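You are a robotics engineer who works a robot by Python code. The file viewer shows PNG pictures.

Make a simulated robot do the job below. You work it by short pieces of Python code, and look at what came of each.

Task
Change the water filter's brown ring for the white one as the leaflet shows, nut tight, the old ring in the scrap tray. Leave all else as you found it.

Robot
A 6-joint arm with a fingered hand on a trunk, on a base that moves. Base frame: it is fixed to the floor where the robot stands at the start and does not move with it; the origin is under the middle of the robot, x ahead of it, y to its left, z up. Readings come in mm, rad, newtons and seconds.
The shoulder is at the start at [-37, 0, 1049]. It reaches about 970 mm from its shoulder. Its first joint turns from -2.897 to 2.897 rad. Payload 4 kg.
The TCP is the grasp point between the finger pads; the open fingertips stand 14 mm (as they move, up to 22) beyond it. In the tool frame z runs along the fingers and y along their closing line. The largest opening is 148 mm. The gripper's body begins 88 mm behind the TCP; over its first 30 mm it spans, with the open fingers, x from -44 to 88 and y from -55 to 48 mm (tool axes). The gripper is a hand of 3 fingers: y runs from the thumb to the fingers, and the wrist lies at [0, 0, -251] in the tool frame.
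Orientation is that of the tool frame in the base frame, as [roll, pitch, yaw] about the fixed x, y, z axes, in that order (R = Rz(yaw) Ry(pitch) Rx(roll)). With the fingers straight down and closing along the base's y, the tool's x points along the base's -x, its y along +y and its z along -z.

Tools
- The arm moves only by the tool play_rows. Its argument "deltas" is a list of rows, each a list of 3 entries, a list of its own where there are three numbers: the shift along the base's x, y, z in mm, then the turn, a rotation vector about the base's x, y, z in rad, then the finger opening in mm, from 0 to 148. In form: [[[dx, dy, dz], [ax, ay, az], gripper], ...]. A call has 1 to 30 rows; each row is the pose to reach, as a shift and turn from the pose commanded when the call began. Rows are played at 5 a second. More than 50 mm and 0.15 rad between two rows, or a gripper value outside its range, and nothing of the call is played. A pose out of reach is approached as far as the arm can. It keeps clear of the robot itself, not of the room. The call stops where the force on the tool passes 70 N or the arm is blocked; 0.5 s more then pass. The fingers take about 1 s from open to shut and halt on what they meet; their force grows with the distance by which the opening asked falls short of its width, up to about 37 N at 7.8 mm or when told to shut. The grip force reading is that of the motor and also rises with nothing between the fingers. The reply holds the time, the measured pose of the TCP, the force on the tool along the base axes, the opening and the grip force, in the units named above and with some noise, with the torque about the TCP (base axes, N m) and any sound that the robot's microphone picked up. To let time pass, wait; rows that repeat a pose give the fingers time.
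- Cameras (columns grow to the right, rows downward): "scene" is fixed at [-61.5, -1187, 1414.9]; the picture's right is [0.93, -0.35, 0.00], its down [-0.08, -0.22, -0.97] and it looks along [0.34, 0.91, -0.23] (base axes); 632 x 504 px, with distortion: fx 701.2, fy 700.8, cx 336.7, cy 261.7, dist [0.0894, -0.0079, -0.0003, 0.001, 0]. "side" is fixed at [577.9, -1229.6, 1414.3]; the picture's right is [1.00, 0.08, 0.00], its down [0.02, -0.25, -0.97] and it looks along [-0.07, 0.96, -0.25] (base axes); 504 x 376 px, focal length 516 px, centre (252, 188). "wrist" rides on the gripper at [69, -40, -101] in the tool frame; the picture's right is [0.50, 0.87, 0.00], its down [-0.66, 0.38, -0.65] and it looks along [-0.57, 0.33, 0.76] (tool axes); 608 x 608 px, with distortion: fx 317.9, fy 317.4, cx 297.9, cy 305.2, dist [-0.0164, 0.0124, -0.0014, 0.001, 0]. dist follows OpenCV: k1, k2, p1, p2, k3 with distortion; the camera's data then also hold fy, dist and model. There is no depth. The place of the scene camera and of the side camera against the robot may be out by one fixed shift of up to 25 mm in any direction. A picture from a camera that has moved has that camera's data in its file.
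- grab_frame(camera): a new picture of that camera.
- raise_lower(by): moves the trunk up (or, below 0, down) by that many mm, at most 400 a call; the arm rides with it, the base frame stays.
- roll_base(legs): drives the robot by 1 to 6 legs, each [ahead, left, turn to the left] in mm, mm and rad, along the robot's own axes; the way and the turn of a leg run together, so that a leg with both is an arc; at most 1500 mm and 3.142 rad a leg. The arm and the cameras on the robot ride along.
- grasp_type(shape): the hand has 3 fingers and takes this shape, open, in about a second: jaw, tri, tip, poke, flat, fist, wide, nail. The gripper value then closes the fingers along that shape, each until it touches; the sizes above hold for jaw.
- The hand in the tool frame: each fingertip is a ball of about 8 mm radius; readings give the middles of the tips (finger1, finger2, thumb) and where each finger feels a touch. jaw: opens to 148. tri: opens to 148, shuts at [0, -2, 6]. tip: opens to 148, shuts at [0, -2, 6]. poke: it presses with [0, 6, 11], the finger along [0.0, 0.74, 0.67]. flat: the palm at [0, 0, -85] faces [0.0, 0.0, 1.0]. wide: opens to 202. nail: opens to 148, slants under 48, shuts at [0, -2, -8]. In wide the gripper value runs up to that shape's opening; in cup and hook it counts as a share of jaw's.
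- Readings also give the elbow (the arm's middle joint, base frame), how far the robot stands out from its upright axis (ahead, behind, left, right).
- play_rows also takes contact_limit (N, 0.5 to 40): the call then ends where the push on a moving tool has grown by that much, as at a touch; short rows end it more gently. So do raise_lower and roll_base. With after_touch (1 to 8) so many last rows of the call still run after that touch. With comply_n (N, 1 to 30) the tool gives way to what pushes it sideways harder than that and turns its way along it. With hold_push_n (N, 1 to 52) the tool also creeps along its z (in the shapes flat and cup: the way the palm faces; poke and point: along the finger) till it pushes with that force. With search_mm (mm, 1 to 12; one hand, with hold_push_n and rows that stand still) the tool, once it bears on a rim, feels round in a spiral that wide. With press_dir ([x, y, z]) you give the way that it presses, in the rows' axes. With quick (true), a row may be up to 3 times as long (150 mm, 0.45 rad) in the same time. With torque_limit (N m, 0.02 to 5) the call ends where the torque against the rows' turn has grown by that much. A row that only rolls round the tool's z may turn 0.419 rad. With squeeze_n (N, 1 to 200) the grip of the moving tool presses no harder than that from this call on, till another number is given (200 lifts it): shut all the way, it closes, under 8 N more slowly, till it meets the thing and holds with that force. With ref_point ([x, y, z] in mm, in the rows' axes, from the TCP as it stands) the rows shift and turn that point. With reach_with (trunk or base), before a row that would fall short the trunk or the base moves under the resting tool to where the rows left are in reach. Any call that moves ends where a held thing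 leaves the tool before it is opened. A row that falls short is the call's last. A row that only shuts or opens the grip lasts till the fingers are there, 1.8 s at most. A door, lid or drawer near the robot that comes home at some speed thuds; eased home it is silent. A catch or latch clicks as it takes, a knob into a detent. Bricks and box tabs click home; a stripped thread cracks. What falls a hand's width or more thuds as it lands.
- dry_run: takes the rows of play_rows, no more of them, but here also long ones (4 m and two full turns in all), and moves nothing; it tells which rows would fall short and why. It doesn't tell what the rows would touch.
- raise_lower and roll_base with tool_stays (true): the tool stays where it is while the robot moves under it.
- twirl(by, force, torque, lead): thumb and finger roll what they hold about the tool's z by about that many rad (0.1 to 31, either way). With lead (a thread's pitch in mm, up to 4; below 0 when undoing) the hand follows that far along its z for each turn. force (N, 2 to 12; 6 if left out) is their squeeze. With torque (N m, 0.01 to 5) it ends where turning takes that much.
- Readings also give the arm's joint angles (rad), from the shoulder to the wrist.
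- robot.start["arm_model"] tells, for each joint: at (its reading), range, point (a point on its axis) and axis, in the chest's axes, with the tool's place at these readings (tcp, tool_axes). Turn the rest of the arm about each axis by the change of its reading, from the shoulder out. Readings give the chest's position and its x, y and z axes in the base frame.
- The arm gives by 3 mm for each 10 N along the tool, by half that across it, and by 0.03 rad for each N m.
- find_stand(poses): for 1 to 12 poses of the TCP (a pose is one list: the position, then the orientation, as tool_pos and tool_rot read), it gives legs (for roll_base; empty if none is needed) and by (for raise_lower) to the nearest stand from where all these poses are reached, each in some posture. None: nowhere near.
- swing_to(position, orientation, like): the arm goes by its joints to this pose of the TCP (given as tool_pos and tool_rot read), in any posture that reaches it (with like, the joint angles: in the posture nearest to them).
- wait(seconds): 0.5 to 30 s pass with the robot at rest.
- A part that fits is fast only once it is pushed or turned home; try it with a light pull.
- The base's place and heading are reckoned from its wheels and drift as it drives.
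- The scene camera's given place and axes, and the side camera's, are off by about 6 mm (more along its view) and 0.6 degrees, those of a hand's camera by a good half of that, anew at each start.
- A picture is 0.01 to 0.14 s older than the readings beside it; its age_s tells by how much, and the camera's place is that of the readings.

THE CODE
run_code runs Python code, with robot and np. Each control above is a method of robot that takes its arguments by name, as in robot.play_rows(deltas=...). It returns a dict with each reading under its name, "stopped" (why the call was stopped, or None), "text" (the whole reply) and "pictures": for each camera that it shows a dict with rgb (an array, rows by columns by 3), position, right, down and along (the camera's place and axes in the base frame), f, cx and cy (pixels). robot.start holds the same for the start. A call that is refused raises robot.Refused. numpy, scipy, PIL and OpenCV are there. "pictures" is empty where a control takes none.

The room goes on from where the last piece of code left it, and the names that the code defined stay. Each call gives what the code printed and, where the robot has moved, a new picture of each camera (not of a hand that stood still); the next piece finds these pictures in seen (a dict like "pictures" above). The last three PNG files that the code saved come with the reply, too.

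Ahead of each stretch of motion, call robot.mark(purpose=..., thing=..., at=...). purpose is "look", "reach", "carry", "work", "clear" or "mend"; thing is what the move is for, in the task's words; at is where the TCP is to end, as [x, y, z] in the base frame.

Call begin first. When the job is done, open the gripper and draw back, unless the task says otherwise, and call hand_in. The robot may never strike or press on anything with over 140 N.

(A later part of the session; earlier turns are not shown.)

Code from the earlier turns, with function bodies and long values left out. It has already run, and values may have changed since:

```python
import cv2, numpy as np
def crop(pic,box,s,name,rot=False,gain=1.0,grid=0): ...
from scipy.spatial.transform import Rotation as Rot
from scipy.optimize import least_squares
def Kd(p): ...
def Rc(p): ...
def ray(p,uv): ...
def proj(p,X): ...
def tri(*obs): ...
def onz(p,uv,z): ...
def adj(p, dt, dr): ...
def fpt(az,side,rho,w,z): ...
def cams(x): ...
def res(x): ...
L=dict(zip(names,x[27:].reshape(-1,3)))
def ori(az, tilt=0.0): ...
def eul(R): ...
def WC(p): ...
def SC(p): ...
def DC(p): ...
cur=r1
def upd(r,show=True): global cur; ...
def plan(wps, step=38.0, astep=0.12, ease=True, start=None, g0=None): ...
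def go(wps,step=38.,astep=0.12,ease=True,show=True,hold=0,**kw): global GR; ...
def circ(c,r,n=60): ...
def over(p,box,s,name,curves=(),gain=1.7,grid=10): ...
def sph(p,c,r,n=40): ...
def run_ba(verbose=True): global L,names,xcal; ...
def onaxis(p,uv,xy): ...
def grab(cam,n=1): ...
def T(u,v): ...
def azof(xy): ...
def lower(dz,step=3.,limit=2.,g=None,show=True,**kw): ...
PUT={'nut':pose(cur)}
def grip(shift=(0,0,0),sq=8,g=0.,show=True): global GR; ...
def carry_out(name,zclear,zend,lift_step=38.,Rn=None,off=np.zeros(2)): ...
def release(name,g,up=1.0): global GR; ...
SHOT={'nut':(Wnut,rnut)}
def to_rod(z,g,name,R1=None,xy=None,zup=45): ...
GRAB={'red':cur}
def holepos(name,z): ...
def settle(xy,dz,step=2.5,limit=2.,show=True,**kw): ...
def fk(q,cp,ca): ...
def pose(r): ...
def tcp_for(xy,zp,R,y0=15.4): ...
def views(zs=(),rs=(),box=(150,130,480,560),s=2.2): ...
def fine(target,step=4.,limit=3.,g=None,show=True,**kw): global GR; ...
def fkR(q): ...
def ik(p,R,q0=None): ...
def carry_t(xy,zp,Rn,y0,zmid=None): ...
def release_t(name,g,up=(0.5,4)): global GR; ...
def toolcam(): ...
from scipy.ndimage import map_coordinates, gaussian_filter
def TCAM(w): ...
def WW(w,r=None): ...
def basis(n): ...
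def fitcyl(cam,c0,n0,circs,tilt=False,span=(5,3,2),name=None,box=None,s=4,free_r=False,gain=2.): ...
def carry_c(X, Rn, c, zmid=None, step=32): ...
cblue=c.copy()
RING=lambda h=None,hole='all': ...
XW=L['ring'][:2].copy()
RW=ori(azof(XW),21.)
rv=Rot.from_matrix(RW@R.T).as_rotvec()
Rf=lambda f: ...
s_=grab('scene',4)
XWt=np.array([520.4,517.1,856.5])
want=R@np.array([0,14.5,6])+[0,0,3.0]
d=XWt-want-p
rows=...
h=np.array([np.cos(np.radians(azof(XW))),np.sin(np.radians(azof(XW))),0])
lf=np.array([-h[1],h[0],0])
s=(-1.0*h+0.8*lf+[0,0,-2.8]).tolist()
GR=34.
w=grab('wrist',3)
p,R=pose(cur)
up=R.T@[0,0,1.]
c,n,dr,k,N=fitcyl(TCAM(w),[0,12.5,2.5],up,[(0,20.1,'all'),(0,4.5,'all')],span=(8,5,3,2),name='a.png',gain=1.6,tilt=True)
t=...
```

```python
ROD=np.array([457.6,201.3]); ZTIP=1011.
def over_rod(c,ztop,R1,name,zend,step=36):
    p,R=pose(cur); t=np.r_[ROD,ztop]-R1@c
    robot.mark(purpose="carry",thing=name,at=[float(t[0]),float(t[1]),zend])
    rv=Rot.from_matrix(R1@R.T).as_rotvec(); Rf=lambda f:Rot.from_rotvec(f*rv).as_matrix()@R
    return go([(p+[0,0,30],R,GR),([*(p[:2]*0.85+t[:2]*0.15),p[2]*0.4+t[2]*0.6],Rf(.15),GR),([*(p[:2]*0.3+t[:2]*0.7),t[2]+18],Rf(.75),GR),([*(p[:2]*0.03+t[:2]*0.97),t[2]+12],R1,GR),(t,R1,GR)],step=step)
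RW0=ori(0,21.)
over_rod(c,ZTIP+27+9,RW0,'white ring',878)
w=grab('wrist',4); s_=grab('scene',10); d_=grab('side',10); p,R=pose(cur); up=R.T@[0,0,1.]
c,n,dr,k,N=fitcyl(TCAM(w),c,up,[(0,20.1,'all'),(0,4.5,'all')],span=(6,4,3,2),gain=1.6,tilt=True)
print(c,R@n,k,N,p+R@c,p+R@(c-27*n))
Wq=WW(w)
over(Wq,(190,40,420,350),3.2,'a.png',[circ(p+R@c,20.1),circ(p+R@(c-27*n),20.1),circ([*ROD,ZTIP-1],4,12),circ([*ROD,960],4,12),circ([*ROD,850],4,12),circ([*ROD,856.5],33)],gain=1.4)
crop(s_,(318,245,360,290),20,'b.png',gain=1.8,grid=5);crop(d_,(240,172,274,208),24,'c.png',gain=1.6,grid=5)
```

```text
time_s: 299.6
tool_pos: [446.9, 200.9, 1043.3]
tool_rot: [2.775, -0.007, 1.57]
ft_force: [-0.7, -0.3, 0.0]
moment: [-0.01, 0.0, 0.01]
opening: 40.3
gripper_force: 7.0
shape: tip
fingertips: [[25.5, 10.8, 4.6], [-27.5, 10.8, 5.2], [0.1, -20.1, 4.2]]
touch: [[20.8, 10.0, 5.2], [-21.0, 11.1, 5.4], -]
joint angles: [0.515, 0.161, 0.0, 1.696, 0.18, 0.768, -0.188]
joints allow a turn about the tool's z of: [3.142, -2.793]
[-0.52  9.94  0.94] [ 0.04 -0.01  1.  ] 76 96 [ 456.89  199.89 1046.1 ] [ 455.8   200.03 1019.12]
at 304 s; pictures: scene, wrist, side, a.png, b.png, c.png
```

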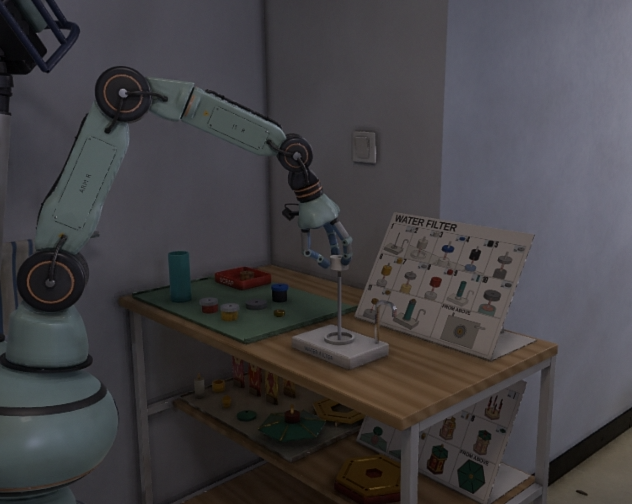

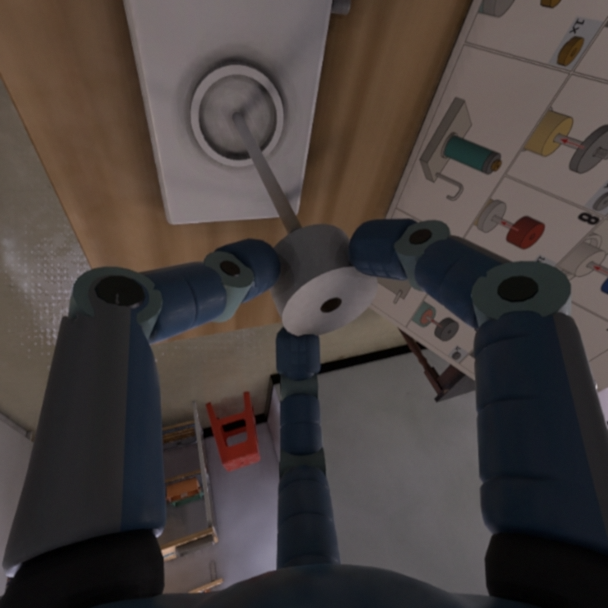

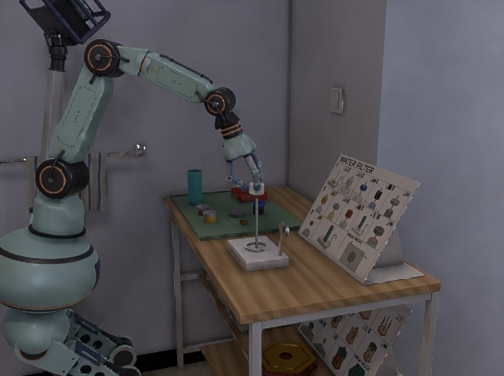

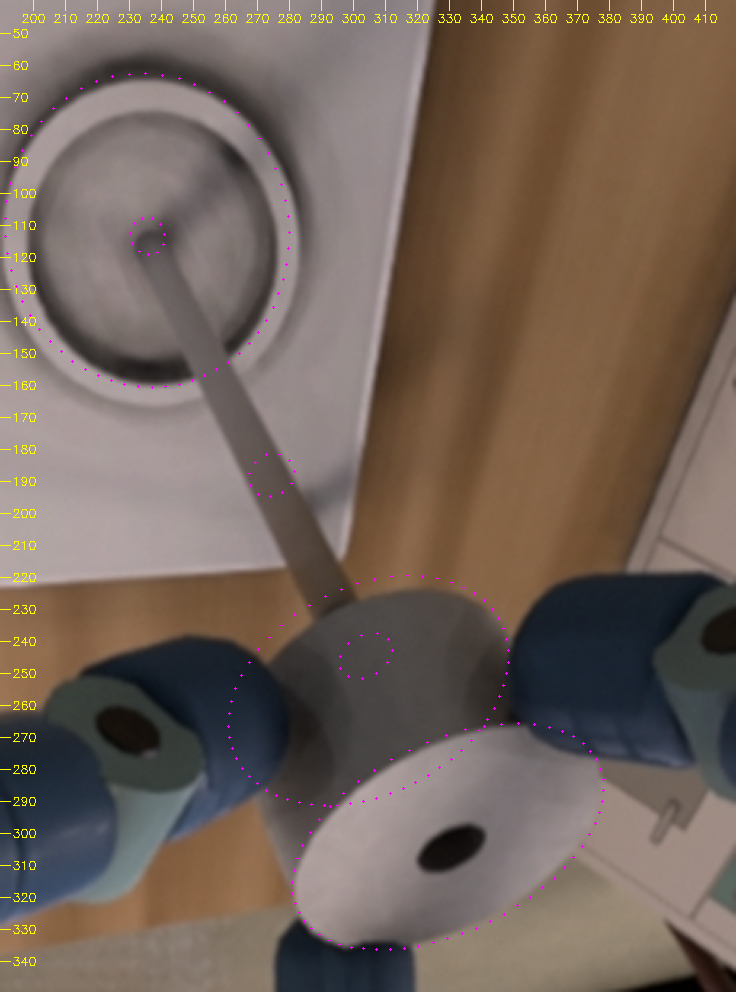

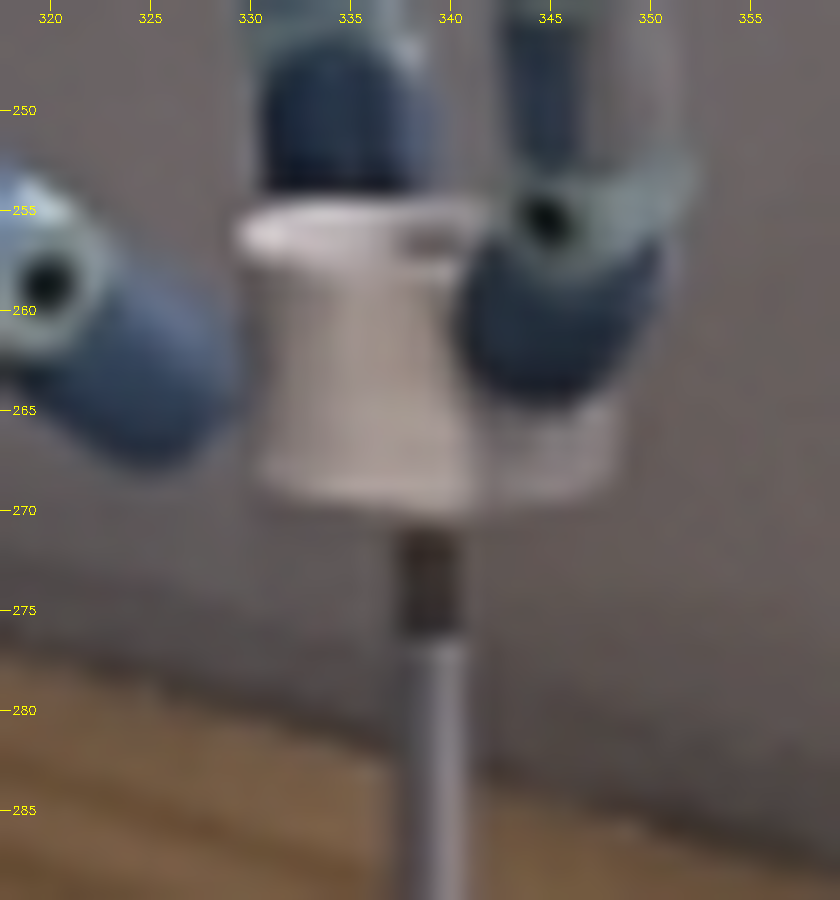

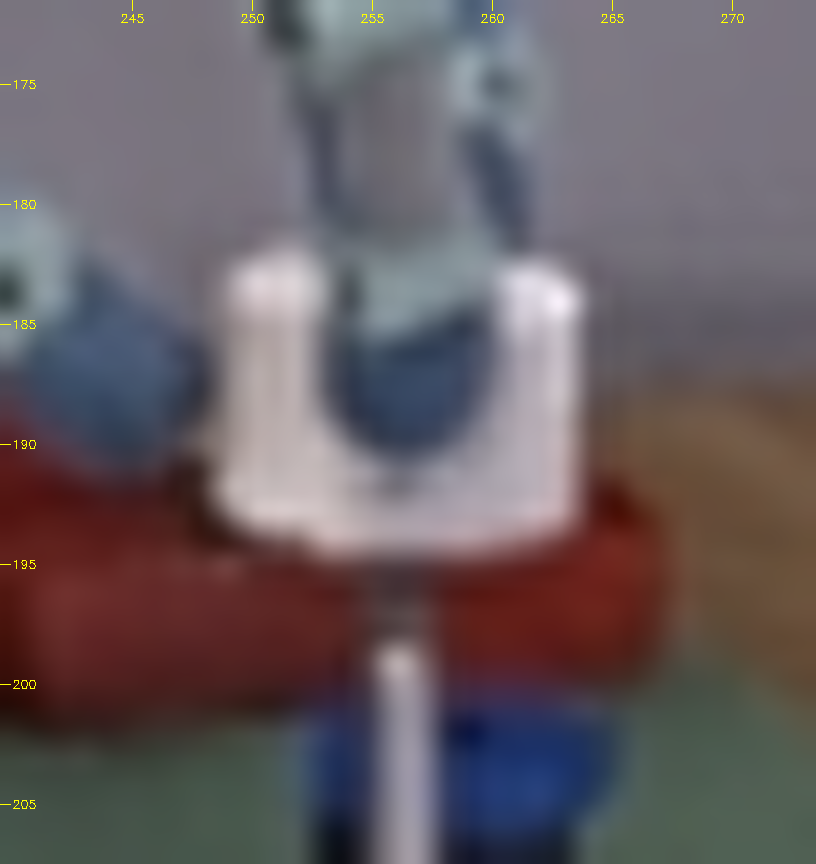

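```python
def edges_along(cam,P,Tn,sp,thr=0.1):
    img=np.sqrt(cam['rgb'].astype(float)); G=[gaussian_filter(img[...,k],0.7) for k in range(3)]
    uv=proj(cam,P); tg=proj(cam,P+0.1*Tn)-uv; tg/=np.linalg.norm(tg,axis=1)[:,None]; nr=np.c_[-tg[:,1],tg[:,0]]
    ss=np.arange(-sp-.3,sp+.31,.1); Q=uv[:,None]+ss[None,:,None]*nr[:,None]
    g=np.sqrt(sum(np.gradient(map_coordinates(Gk,[Q[...,1],Q[...,0]],order=3,mode='nearest'),axis=1)**2 for Gk in G))*10
    j=g.argmax(1); ok=(j>1)&(j<len(ss)-2)&(g.max(1)>thr); return uv+ss[j][:,None]*nr,nr,ok
def sil(cam,c,n,r,zs):
    out=[]
    for z in zs:
        q=c+z*n; v=cam['position']-q; v=v-(v@n)*n; d=np.linalg.norm(v); v/=d; l=np.cross(n,v); a=r/d
        out+=[q+r*(a*v+np.sqrt(1-a*a)*l),q+r*(a*v-np.sqrt(1-a*a)*l)]
    return np.array(out)
def rodplane(cam,z0=880,z1=985,show=False):
    # lateral offset of the rod's shaft from ROD as seen by this camera, carried on to its tip
    v=np.r_[ROD-cam['position'][:2],0];v/=np.linalg.norm(v); l=np.array([-v[1],v[0],0]); zs=np.linspace(z0,z1,40)-ZTIP; x=np.array([0,0,4.])
    P=lambda x:sil(cam,np.r_[ROD,ZTIP]+x[0]*l,np.array([0,0,1.])+x[1]*l,x[2],zs)
    for sp in(4,2.5,1.5):
        E,nr,ok=edges_along(cam,P(x),np.tile([0,0,1.],(80,1)),sp)
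        f=lambda y:np.r_[np.sum((proj(cam,P(y))-E)*nr,1)[ok],y[1]*200,(y[2]-4)*2]
        x=least_squares(f,x,loss='cauchy',f_scale=.3,x_scale=[1,.01,1]).x
    return l,x,int((abs(f(x))<.6).sum()),P(x)
def fitpart(cam,c0,n0,r,h,xfix=None,sps=(4,2.5,1.5),sig_t=0.03):
    a0,b0,n0=basis(np.array(n0,float)); x=np.array([0,0,0,0,0,0,0.]); t=np.linspace(0,2*np.pi,72,endpoint=False)
    def M(x):
        a,b,n=basis(n0+x[3]*a0+x[4]*b0); c=np.array(c0)+x[:3]; rad=np.outer(np.cos(t),a)+np.outer(np.sin(t),b); tn=np.cross(n,rad)
        rr=r+x[5];hh=h+x[6]
        return [c+rr*rad,c+4.45*rad[::3],(c-hh*n+rr*rad),sil(cam,c,n,rr,-np.linspace(.1,.9,12)*hh)],[tn,tn[::3],tn,np.tile(n,(24,1))],rad,c,n,hh
    m=M(x); near=np.sum(m[2]*(cam['position']-m[0][2]),1)>10
    keep=np.r_[np.ones(96,bool),near,np.full(24,h>12)]
    for sp in sps:
        m=M(x); E,nr,ok=edges_along(cam,np.vstack(m[0])[keep],np.vstack(m[1])[keep],sp)
        def f(y):
            m=M(y); return np.r_[np.sum((proj(cam,np.vstack(m[0])[keep])-E)*nr,1)[ok]/.4,y[3:5]/sig_t,y[5]/.25,y[6]/1.,0 if xfix is None else 3*(((m[3]-xfix[0])@xfix[1]))]
        x=least_squares(f,x,loss='cauchy',f_scale=1,x_scale=[1,1,1,.02,.02,.2,1]).x
    m=M(x); return dict(top=m[3],n=m[4],bot=m[3]-m[5]*m[4],r=r+x[5],h=m[5],k=int((abs(f(x))<1.5).sum()),pts=np.vstack(m[0])[keep])
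def midtips():
    p,R=pose(cur); t=np.array(cur['fingertips']); return (p+R@((t[0]+t[1])/2),R[:,0])
Wq=WW(w); F=fitpart(Wq,p+R@c,[0,0,1.],20.,26.,xfix=midtips())
l,x,k,PR=rodplane(Wq)
print({a:b for a,b in F.items() if a!='pts'}); print(l,x,k,'ring bottom off the rod, sideways',(F['bot']-np.r_[ROD,0])@l-x[0],'along',(F['bot']-np.r_[ROD,0])@np.array([l[1],-l[0],0]))
over(Wq,(230,130,400,350),4.5,'a.png',[F['pts'],PR],gain=1.5)
```

```text
{'top': array([ 461.57,  196.29, 1042.08]), 'n': array([ 0.04, -0.  ,  1.  ]), 'bot': array([ 460.55,  196.35, 1016.04]), 'r': np.float64(21.242768149598636), 'h': np.float64(26.066412123511256), 'k': 117}
[0.6 0.8 0. ] [-0.73 -0.    3.68] 76 ring bottom off the rod, sideways -1.489955994296396 along 5.320636647244295
at 304 s; pictures: a.png
```

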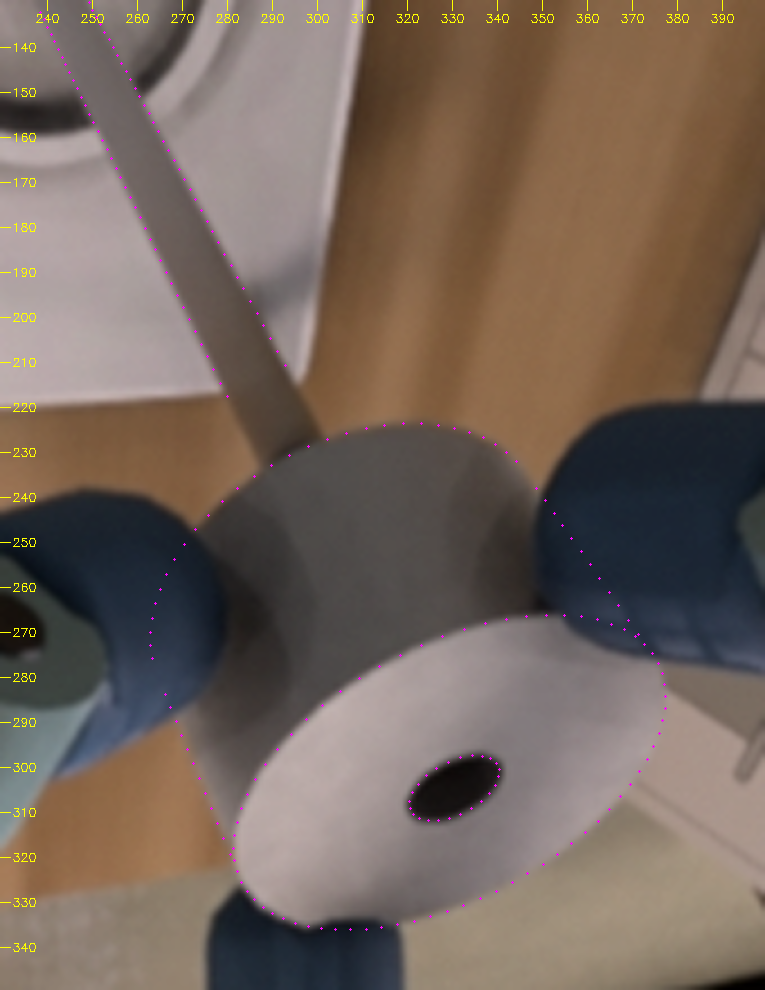

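```python
rob=lambda e:np.sign(e)*np.sqrt(np.log1p(e*e))
def fitpart(cam,c0,n0,r,h,xfix=None,sps=(4,2.5,1.5),sig_t=0.03,sig_h=1.,rh=4.3):
    a0,b0,n0=basis(np.array(n0,float)); x=np.zeros(8); t=np.linspace(0,2*np.pi,72,endpoint=False)
    def M(x):
        a,b,n=basis(n0+x[3]*a0+x[4]*b0); c=np.array(c0)+x[:3]; rad=np.outer(np.cos(t),a)+np.outer(np.sin(t),b); tn=np.cross(n,rad)
        rr=r+x[5];hh=h+x[6]
        return [c+rr*rad,c+(rh+x[7])*rad[::3],(c-hh*n+rr*rad),sil(cam,c,n,rr,-np.linspace(.1,.9,12)*hh)],[tn,tn[::3],tn,np.tile(n,(24,1))],rad,c,n,hh
    m=M(x); near=np.sum(m[2]*(cam['position']-m[0][2]),1)>10
    keep=np.r_[np.ones(96,bool),near,np.full(24,h>12)]
    for sp in sps:
        m=M(x); E,nr,ok=edges_along(cam,np.vstack(m[0])[keep],np.vstack(m[1])[keep],sp)
        def f(y):
            m=M(y); return np.r_[rob(np.sum((proj(cam,np.vstack(m[0])[keep])-E)*nr,1)[ok]/.4)*.5,y[3:5]/sig_t,y[5]/.2,y[6]/sig_h,y[7]/.5,0 if xfix is None else (((m[3]-xfix[0])@xfix[1]))/.4]
        x=least_squares(f,x,x_scale=[1,1,1,.02,.02,.2,1,.2]).x
    m=M(x); return dict(top=m[3],n=m[4],bot=m[3]-m[5]*m[4],r=r+x[5],h=m[5],rh=rh+x[7],k=int((abs(f(x))<.55).sum()),pts=np.vstack(m[0])[keep])
def show(F): print({a:(np.round(b,3) if a!='n' else np.round(b*57.3,1)) for a,b in F.items() if a!='pts'})
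F=fitpart(Wq,p+R@c,[0,0,1.],20.,25.5,xfix=midtips()); show(F)
print('sideways',(F['bot']-np.r_[ROD,0])@l-x[0],'along',(F['bot']-np.r_[ROD,0])@np.array([l[1],-l[0],0]))
over(Wq,(230,130,400,350),4.5,'a.png',[F['pts'],PR],gain=1.5)
# reference: the same measure on pictures in which a part sat on the rod
wk,rk=GRAB['black_w'],GRAB['black']; Wk=WW(wk,rk); pk,Rk=pose(rk); tk=np.array(rk['fingertips'])
Fk=fitpart(Wk,np.r_[ROD,917.3],[0,0,1.],20.,31.,xfix=(pk+Rk@((tk[0]+tk[1])/2),Rk[:,0]),sig_t=.003); show(Fk)
```

```text
{'top': array([ 457.3 ,  199.54, 1045.75]), 'n': array([ 2. , -0.2, 57.3]), 'bot': array([ 456.43,  199.62, 1020.88]), 'r': np.float64(20.132), 'h': np.float64(24.886), 'rh': np.float64(4.201), 'k': np.int64(116)}
sideways -1.3174039250456482 along 0.05720716827138397
{'top': array([456.38, 201.57, 917.84]), 'n': array([-0. ,  0. , 57.3]), 'bot': array([456.4 , 201.56, 887.29]), 'r': np.float64(19.905), 'h': np.float64(30.545), 'rh': np.float64(4.415), 'k': np.int64(100)}
at 304 s; pictures: a.png
```

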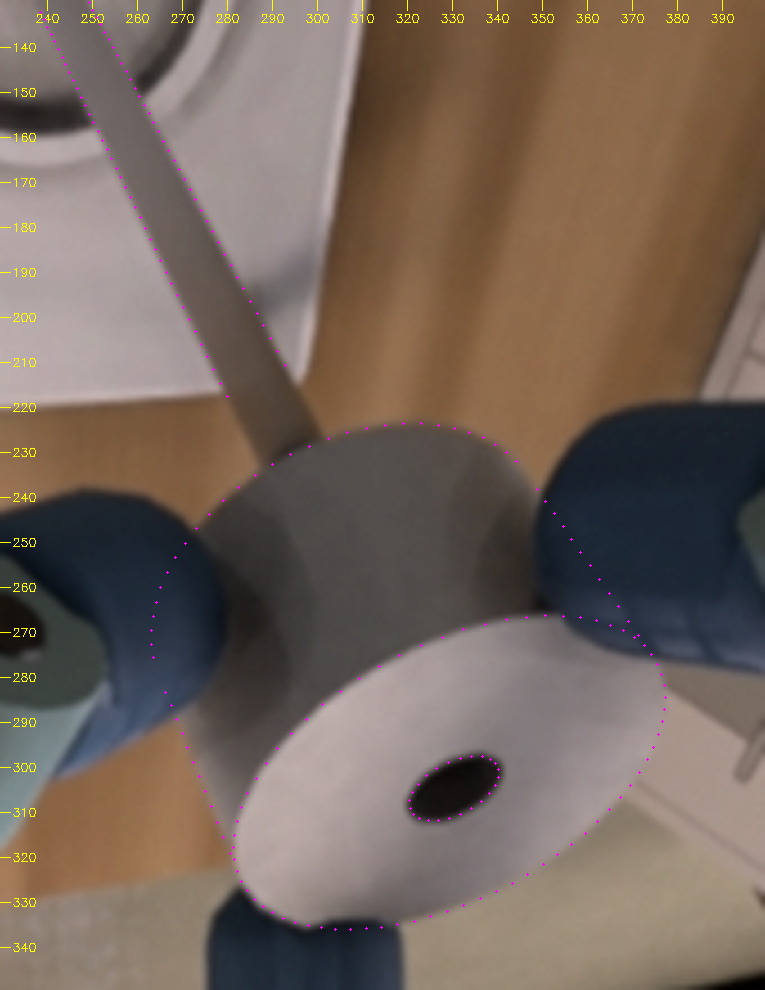

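```python
def thread(dxy,dz,ref,rv=(0,0,0),step=2.5,limit=2.5,nc=2,**kw):
    p,R=pose(cur); n=int(np.ceil(dz/step)); rows=[]
    for i in range(n):
        f=min(1,(i+1)/nc); rows.append([[float(dxy[0]*f),float(dxy[1]*f),-dz*(i+1)/n],[float(v*f) for v in rv],float(GR)])
    return upd(robot.play_rows(deltas=rows,contact_limit=limit,ref_point=[float(v) for v in np.array(ref)-p],**kw))
def check(r,h,ctool,name='a.png',sig_t=.03,top=False):
    global Wq,F
    w=grab('wrist',4); p,R=pose(cur); Wq=WW(w)
    F=fitpart(Wq,p+R@ctool,[0,0,1.],r,h,xfix=centre() if top else midtips(),sps=(7,4,2.5,1.5),sig_t=sig_t,sig_h=.3); show(F); F['ct']=R.T@(F['top']-p)
    m=proj(Wq,F['top'])[0]; over(Wq,(m[0]-100,m[1]-150,m[0]+80,m[1]+60),4,name,[F['pts'],circ([*ROD,ZTIP],3,12)],gain=1.6); return F
cw=R.T@(F['top']-p)
thread((0.3,1.5),19,F['bot'],rv=(0,-0.033,0))
F=check(20.1,25,cw)
d_=grab('side',6);crop(d_,(235,172,279,218),18,'c.png',gain=1.6,grid=5)
```

```text
time_s: 307.1
tool_pos: [445.9, 204.4, 1035.1]
tool_rot: [2.742, -0.002, 1.569]
ft_force: [0.2, -0.2, 1.8]
moment: [0.04, -0.01, 0.03]
opening: 40.3
gripper_force: 7.2
shape: tip
fingertips: [[25.5, 10.8, 4.6], [-27.5, 10.8, 5.2], [0.1, -20.1, 4.2]]
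touch: [[21.1, 9.1, 5.4], [-20.8, 10.5, 4.4], -]
joint angles: [0.503, 0.148, 0.0, 1.751, 0.182, 0.693, -0.187]
joints allow a turn about the tool's z of: [3.142, -2.793]
stopped in row 5: the force on the tool changed by as much as was asked; the commanded pose now lies on the row's line, as far along as the tool got
{'top': array([ 455.85,  203.3 , 1037.42]), 'n': array([-0.2,  0.4, 57.3]), 'bot': array([ 455.94,  203.11, 1012.51]), 'r': np.float64(20.249), 'h': np.float64(24.908), 'rh': np.float64(4.18), 'k': np.int64(122)}
at 310 s; pictures: scene, wrist, side, a.png, c.png
```

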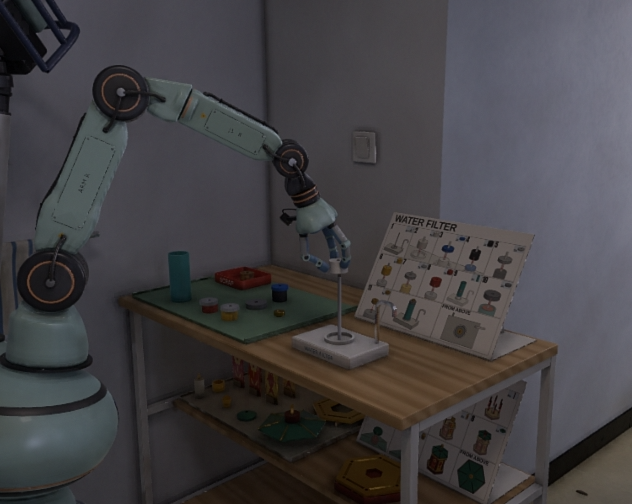

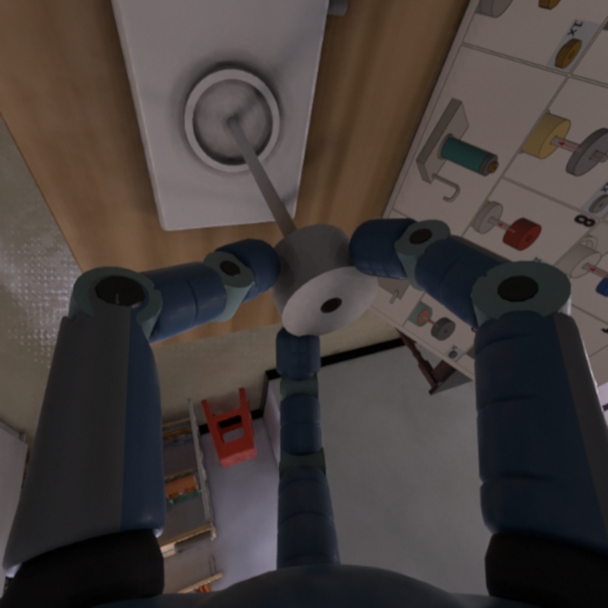

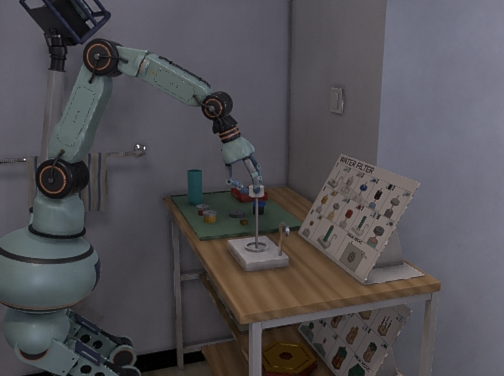

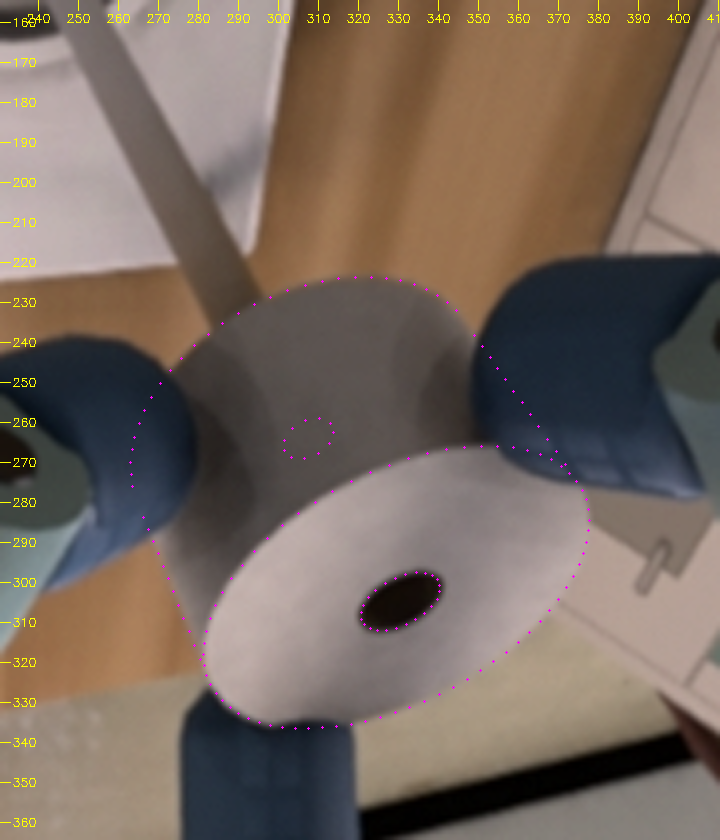

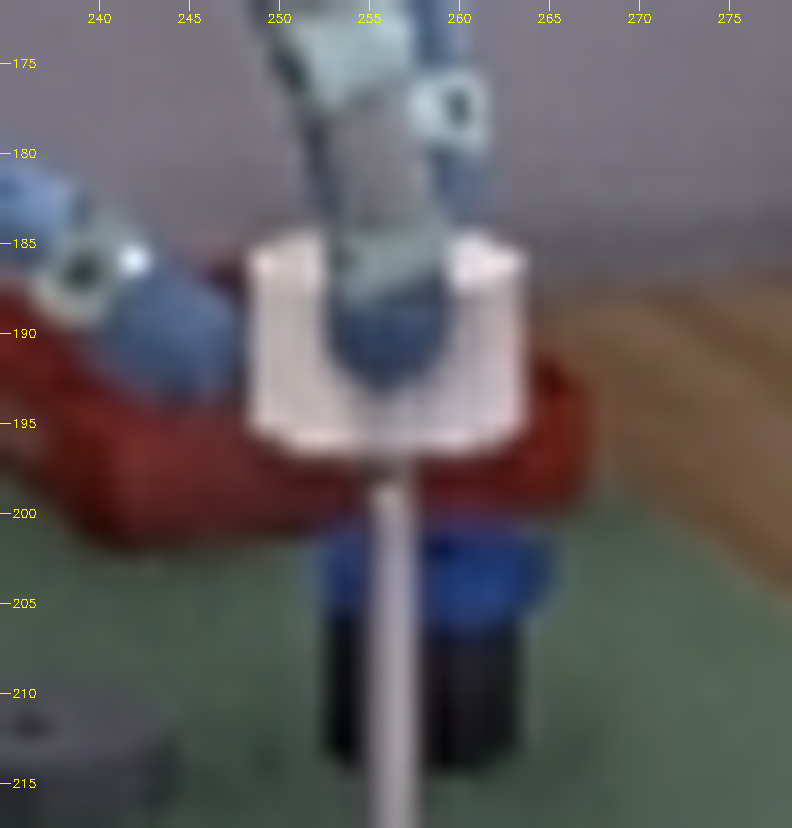

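```python
l,x,k,PR=rodplane(Wq); print(l,x,k,'sideways',(F['bot']-np.r_[ROD,0])@l-x[0],'along',(F['bot']-np.r_[ROD,0])@np.array([l[1],-l[0],0]))
ROD=np.array([457.1,201.0])
def slide(d,push=1.5,fs=(.35,.7,1,1.15,1.15),**kw):
    return upd(robot.play_rows(deltas=[[[float(d[0]*f),float(d[1]*f),0],[0,0,0],float(GR)] for f in fs],hold_push_n=push,press_dir=[0,0,-1],**kw))
slide(ROD-F['bot'][:2])
F=check(20.1,25,F['ct'])
```

```text
[0.6 0.8 0. ] [-0.38  0.    3.73] 69 sideways 0.8154683135725597 along -2.4139409228878104
time_s: 313.4
tool_pos: [447.8, 201.5, 1031.4]
tool_rot: [2.742, -0.002, 1.569]
ft_force: [-0.4, 0.6, 0.1]
moment: [0.02, 0.0, 0.03]
opening: 40.3
gripper_force: 7.3
shape: tip
fingertips: [[25.5, 10.8, 4.6], [-27.5, 10.8, 5.2], [0.1, -20.1, 4.2]]
touch: [[20.9, 9.2, 5.3], [-20.3, 11.1, 4.6], -]
joint angles: [0.508, 0.155, 0.0, 1.751, 0.187, 0.686, -0.195]
joints allow a turn about the tool's z of: [3.142, -2.793]
{'top': array([ 457.45,  200.51, 1033.88]), 'n': array([ 0.4,  0.5, 57.3]), 'bot': array([ 457.26,  200.3 , 1008.92]), 'r': np.float64(20.224), 'h': np.float64(24.956), 'rh': np.float64(4.193), 'k': np.int64(122)}
at 314 s; pictures: scene, wrist, side, a.png
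```

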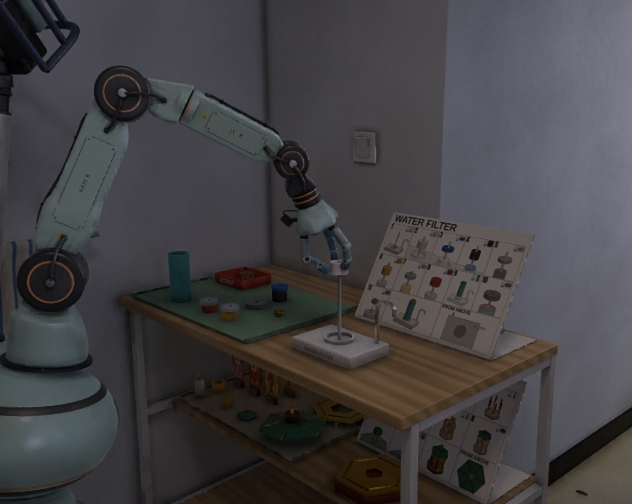

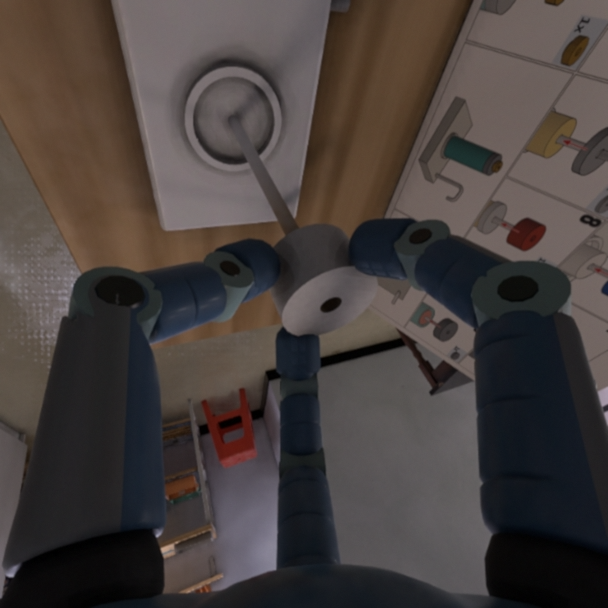

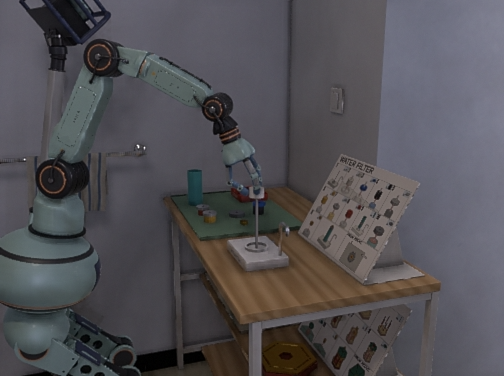

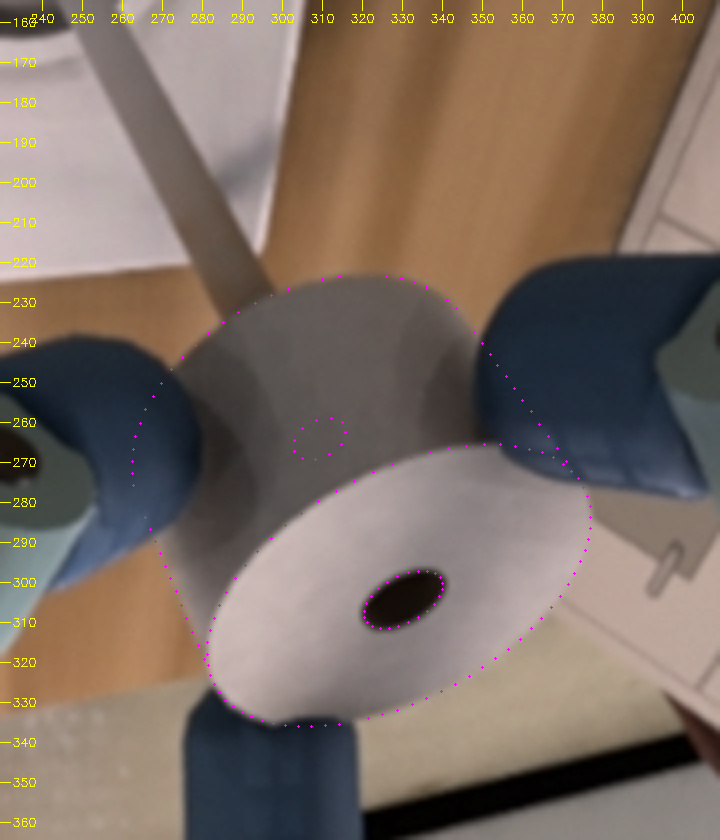

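```python
ZTIP=1012.3
def run_down(dz,rv=(0,0,0),dxy=(0,0),frac=0.6,step=12.,limit=5.,ref=None):
    p,R=pose(cur); n=int(np.ceil(dz/step)); rows=[]
    for i in range(n):
        u=(i+1)/n; f=min(1,u/frac); rows.append([[float(dxy[0]*f),float(dxy[1]*f),-dz*u],[float(v*f) for v in rv],float(GR)])
    ref=midtips()[0] if ref is None else ref
    return upd(robot.play_rows(deltas=rows,contact_limit=limit,ref_point=[float(v) for v in ref-p]))
robot.mark(purpose="work",thing="white ring",at=[446,201,880])
run_down(152,rv=(0,-0.052,0),dxy=(-0.7,0.4))
F=check(20.1,25,F['ct'])
s_=grab('scene',4); d_=grab('side',4)
over(SC(s_),(285,265,375,355),9,'b.png',[],gain=1.9);over(DC(d_),(215,190,285,262),12,'c.png',[])
```

```text
time_s: 320.7
tool_pos: [448.9, 201.1, 878.0]
tool_rot: [2.696, -0.001, 1.569]
ft_force: [0.0, -0.3, 0.0]
moment: [-0.04, 0.05, -0.03]
opening: 40.2
gripper_force: 7.3
shape: tip
fingertips: [[25.5, 10.8, 4.6], [-27.4, 12.5, 5.9], [-0.3, -21.0, 3.6]]
touch: [[21.0, 8.9, 5.0], [-21.0, 12.2, 5.3], [0.4, -25.5, 10.1]]
joint angles: [0.48, 0.367, 0.0, 1.951, 0.456, 0.241, -0.468]
joints allow a turn about the tool's z of: [3.491, -2.443]
{'top': array([458.25, 200.44, 880.82]), 'n': array([-0.3,  0.7, 57.3]), 'bot': array([458.36, 200.13, 855.74]), 'r': np.float64(20.213), 'h': np.float64(25.082), 'rh': np.float64(4.57), 'k': np.int64(106)}
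at 324 s; pictures: scene, wrist, side, a.png, b.png, c.png
```

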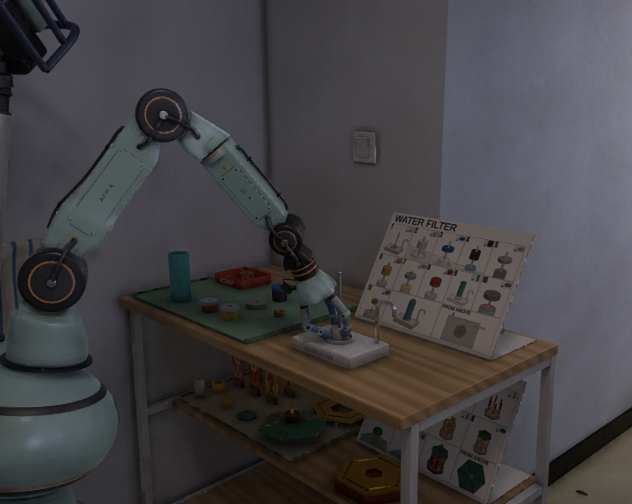

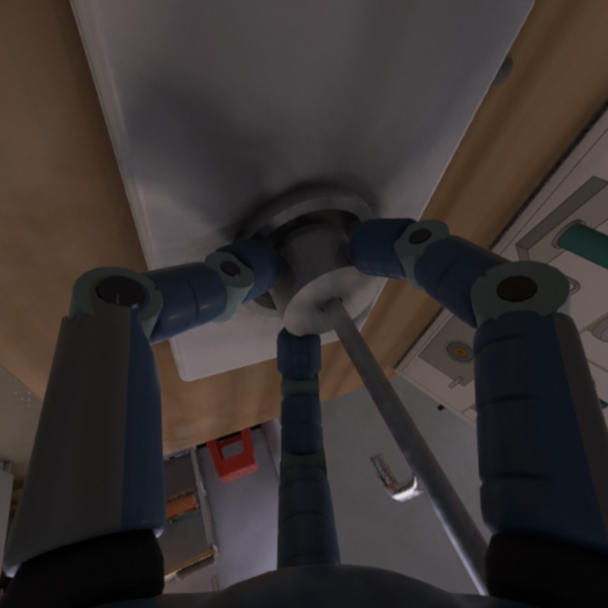

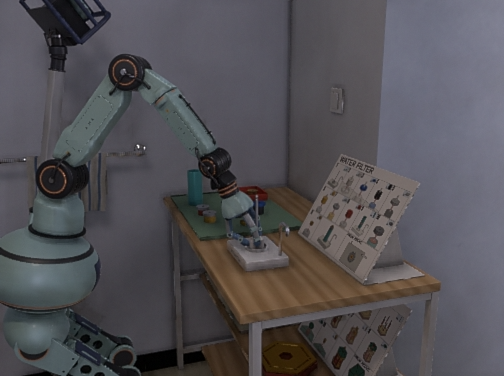

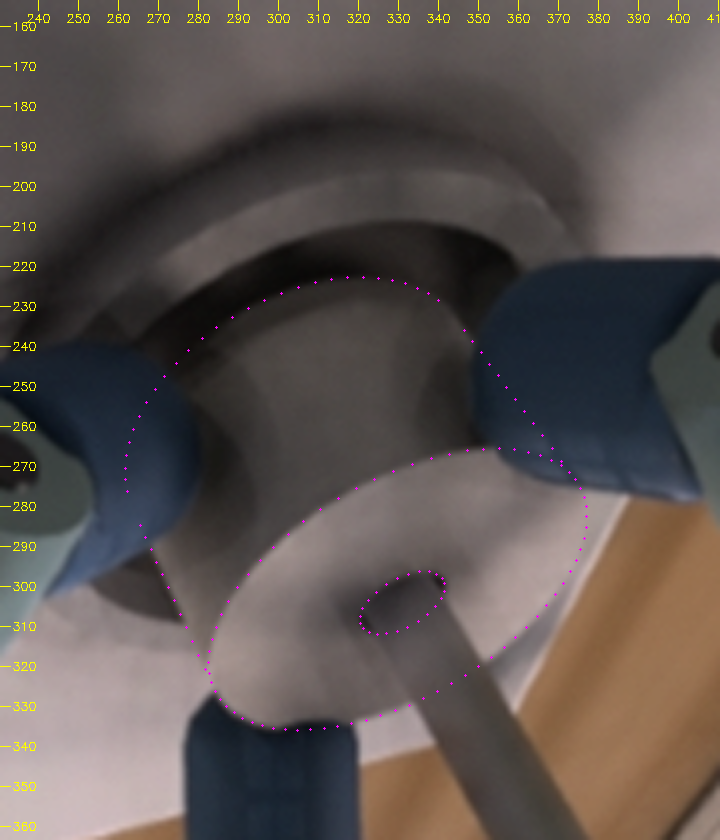

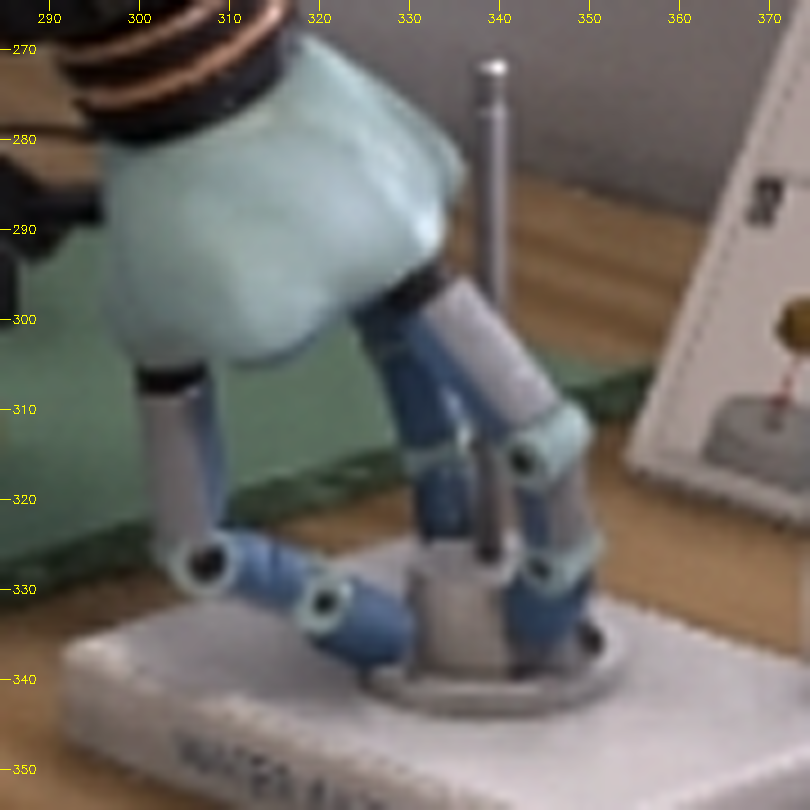

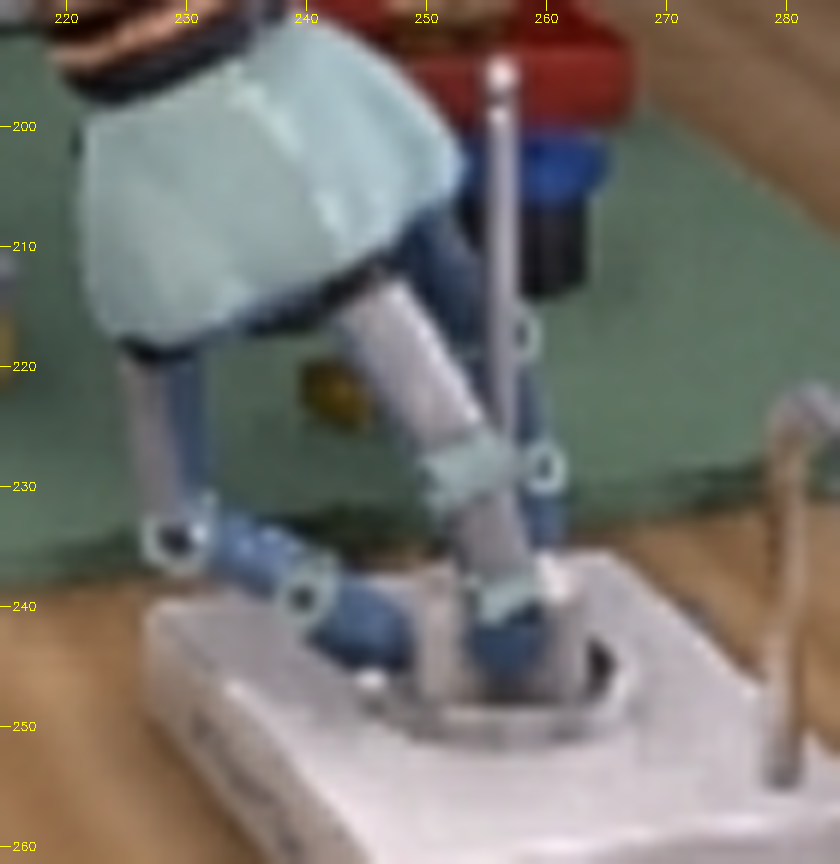

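```python
p,R=pose(cur)
robot.mark(purpose="clear",thing="white ring",at=(p+[-6,0,30]).tolist())
upd(robot.play_rows(deltas=[[[-0.5,0,1.5],[0,0,0],45.],[[-2,0,6],[0,0,0],52.]])); GR=52.
SHOT['white']=(grab('wrist',3),cur)
Fw=fitpart(WW(SHOT['white'][0]),np.r_[ROD,877],[0,0,1.],20.1,25,sps=(7,4,2.5,1.5),sig_t=.003,sig_h=.1); show(Fw)
over(WW(SHOT['white'][0]),(210,160,420,360),4,'b.png',[Fw['pts']],gain=2)
wb,rb=SHOT['blue']; pb,Rb=PUT['blue']
Fb=fitpart(WW(wb,rb),pb+Rb@cblue,[0,0,1.],22.9,9,sps=(7,4,2.5,1.5),sig_t=.003,sig_h=.3); show(Fb); print(pb+Rb@cblue)
over(WW(wb,rb),(220,180,420,370),4,'c.png',[Fb['pts']],gain=2)
RBL=ori(-10,24.5); print(ik(tcp_for(Fb['top'][:2],866,RBL),RBL),ik(np.r_[Fb['top'][:2],860],ori(34)))
```

```text
time_s: 325.3
tool_pos: [444.8, 202.3, 883.0]
tool_rot: [2.697, -0.002, 1.57]
ft_force: [-0.5, 0.3, -0.2]
moment: [-0.02, -0.02, -0.02]
opening: 53.2
gripper_force: 0.1
shape: tip
fingertips: [[29.3, 16.5, 6.3], [-28.6, 17.0, 5.9], [0.2, -35.6, 6.5]]
joint angles: [0.482, 0.351, 0.0, 1.958, 0.442, 0.25, -0.456]
joints allow a turn about the tool's z of: [3.491, -2.618]
{'top': array([457.66, 201.12, 876.19]), 'n': array([ 0. , -0.1, 57.3]), 'bot': array([457.64, 201.17, 851.22]), 'r': np.float64(20.202), 'h': np.float64(24.978), 'rh': np.float64(4.513), 'k': np.int64(115)}
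{'top': array([437.6 , 616.36, 869.88]), 'n': array([ 0.1,  0. , 57.3]), 'bot': array([437.59, 616.35, 861.01]), 'r': np.float64(22.925), 'h': np.float64(8.865), 'rh': np.float64(4.231), 'k': np.int64(114)}
[434.62 613.01 869.98]
(array([-0.35,  0.67,  0.  ,  1.38, -0.6 ,  0.75,  1.33]), np.float64(1.448475149852615e-12)) (array([-0.21,  0.89,  0.  ,  0.87, -0.04,  1.21,  0.03]), np.float64(2.2701398261952265e-13))
at 325 s; pictures: scene, wrist, side, b.png, c.png
```

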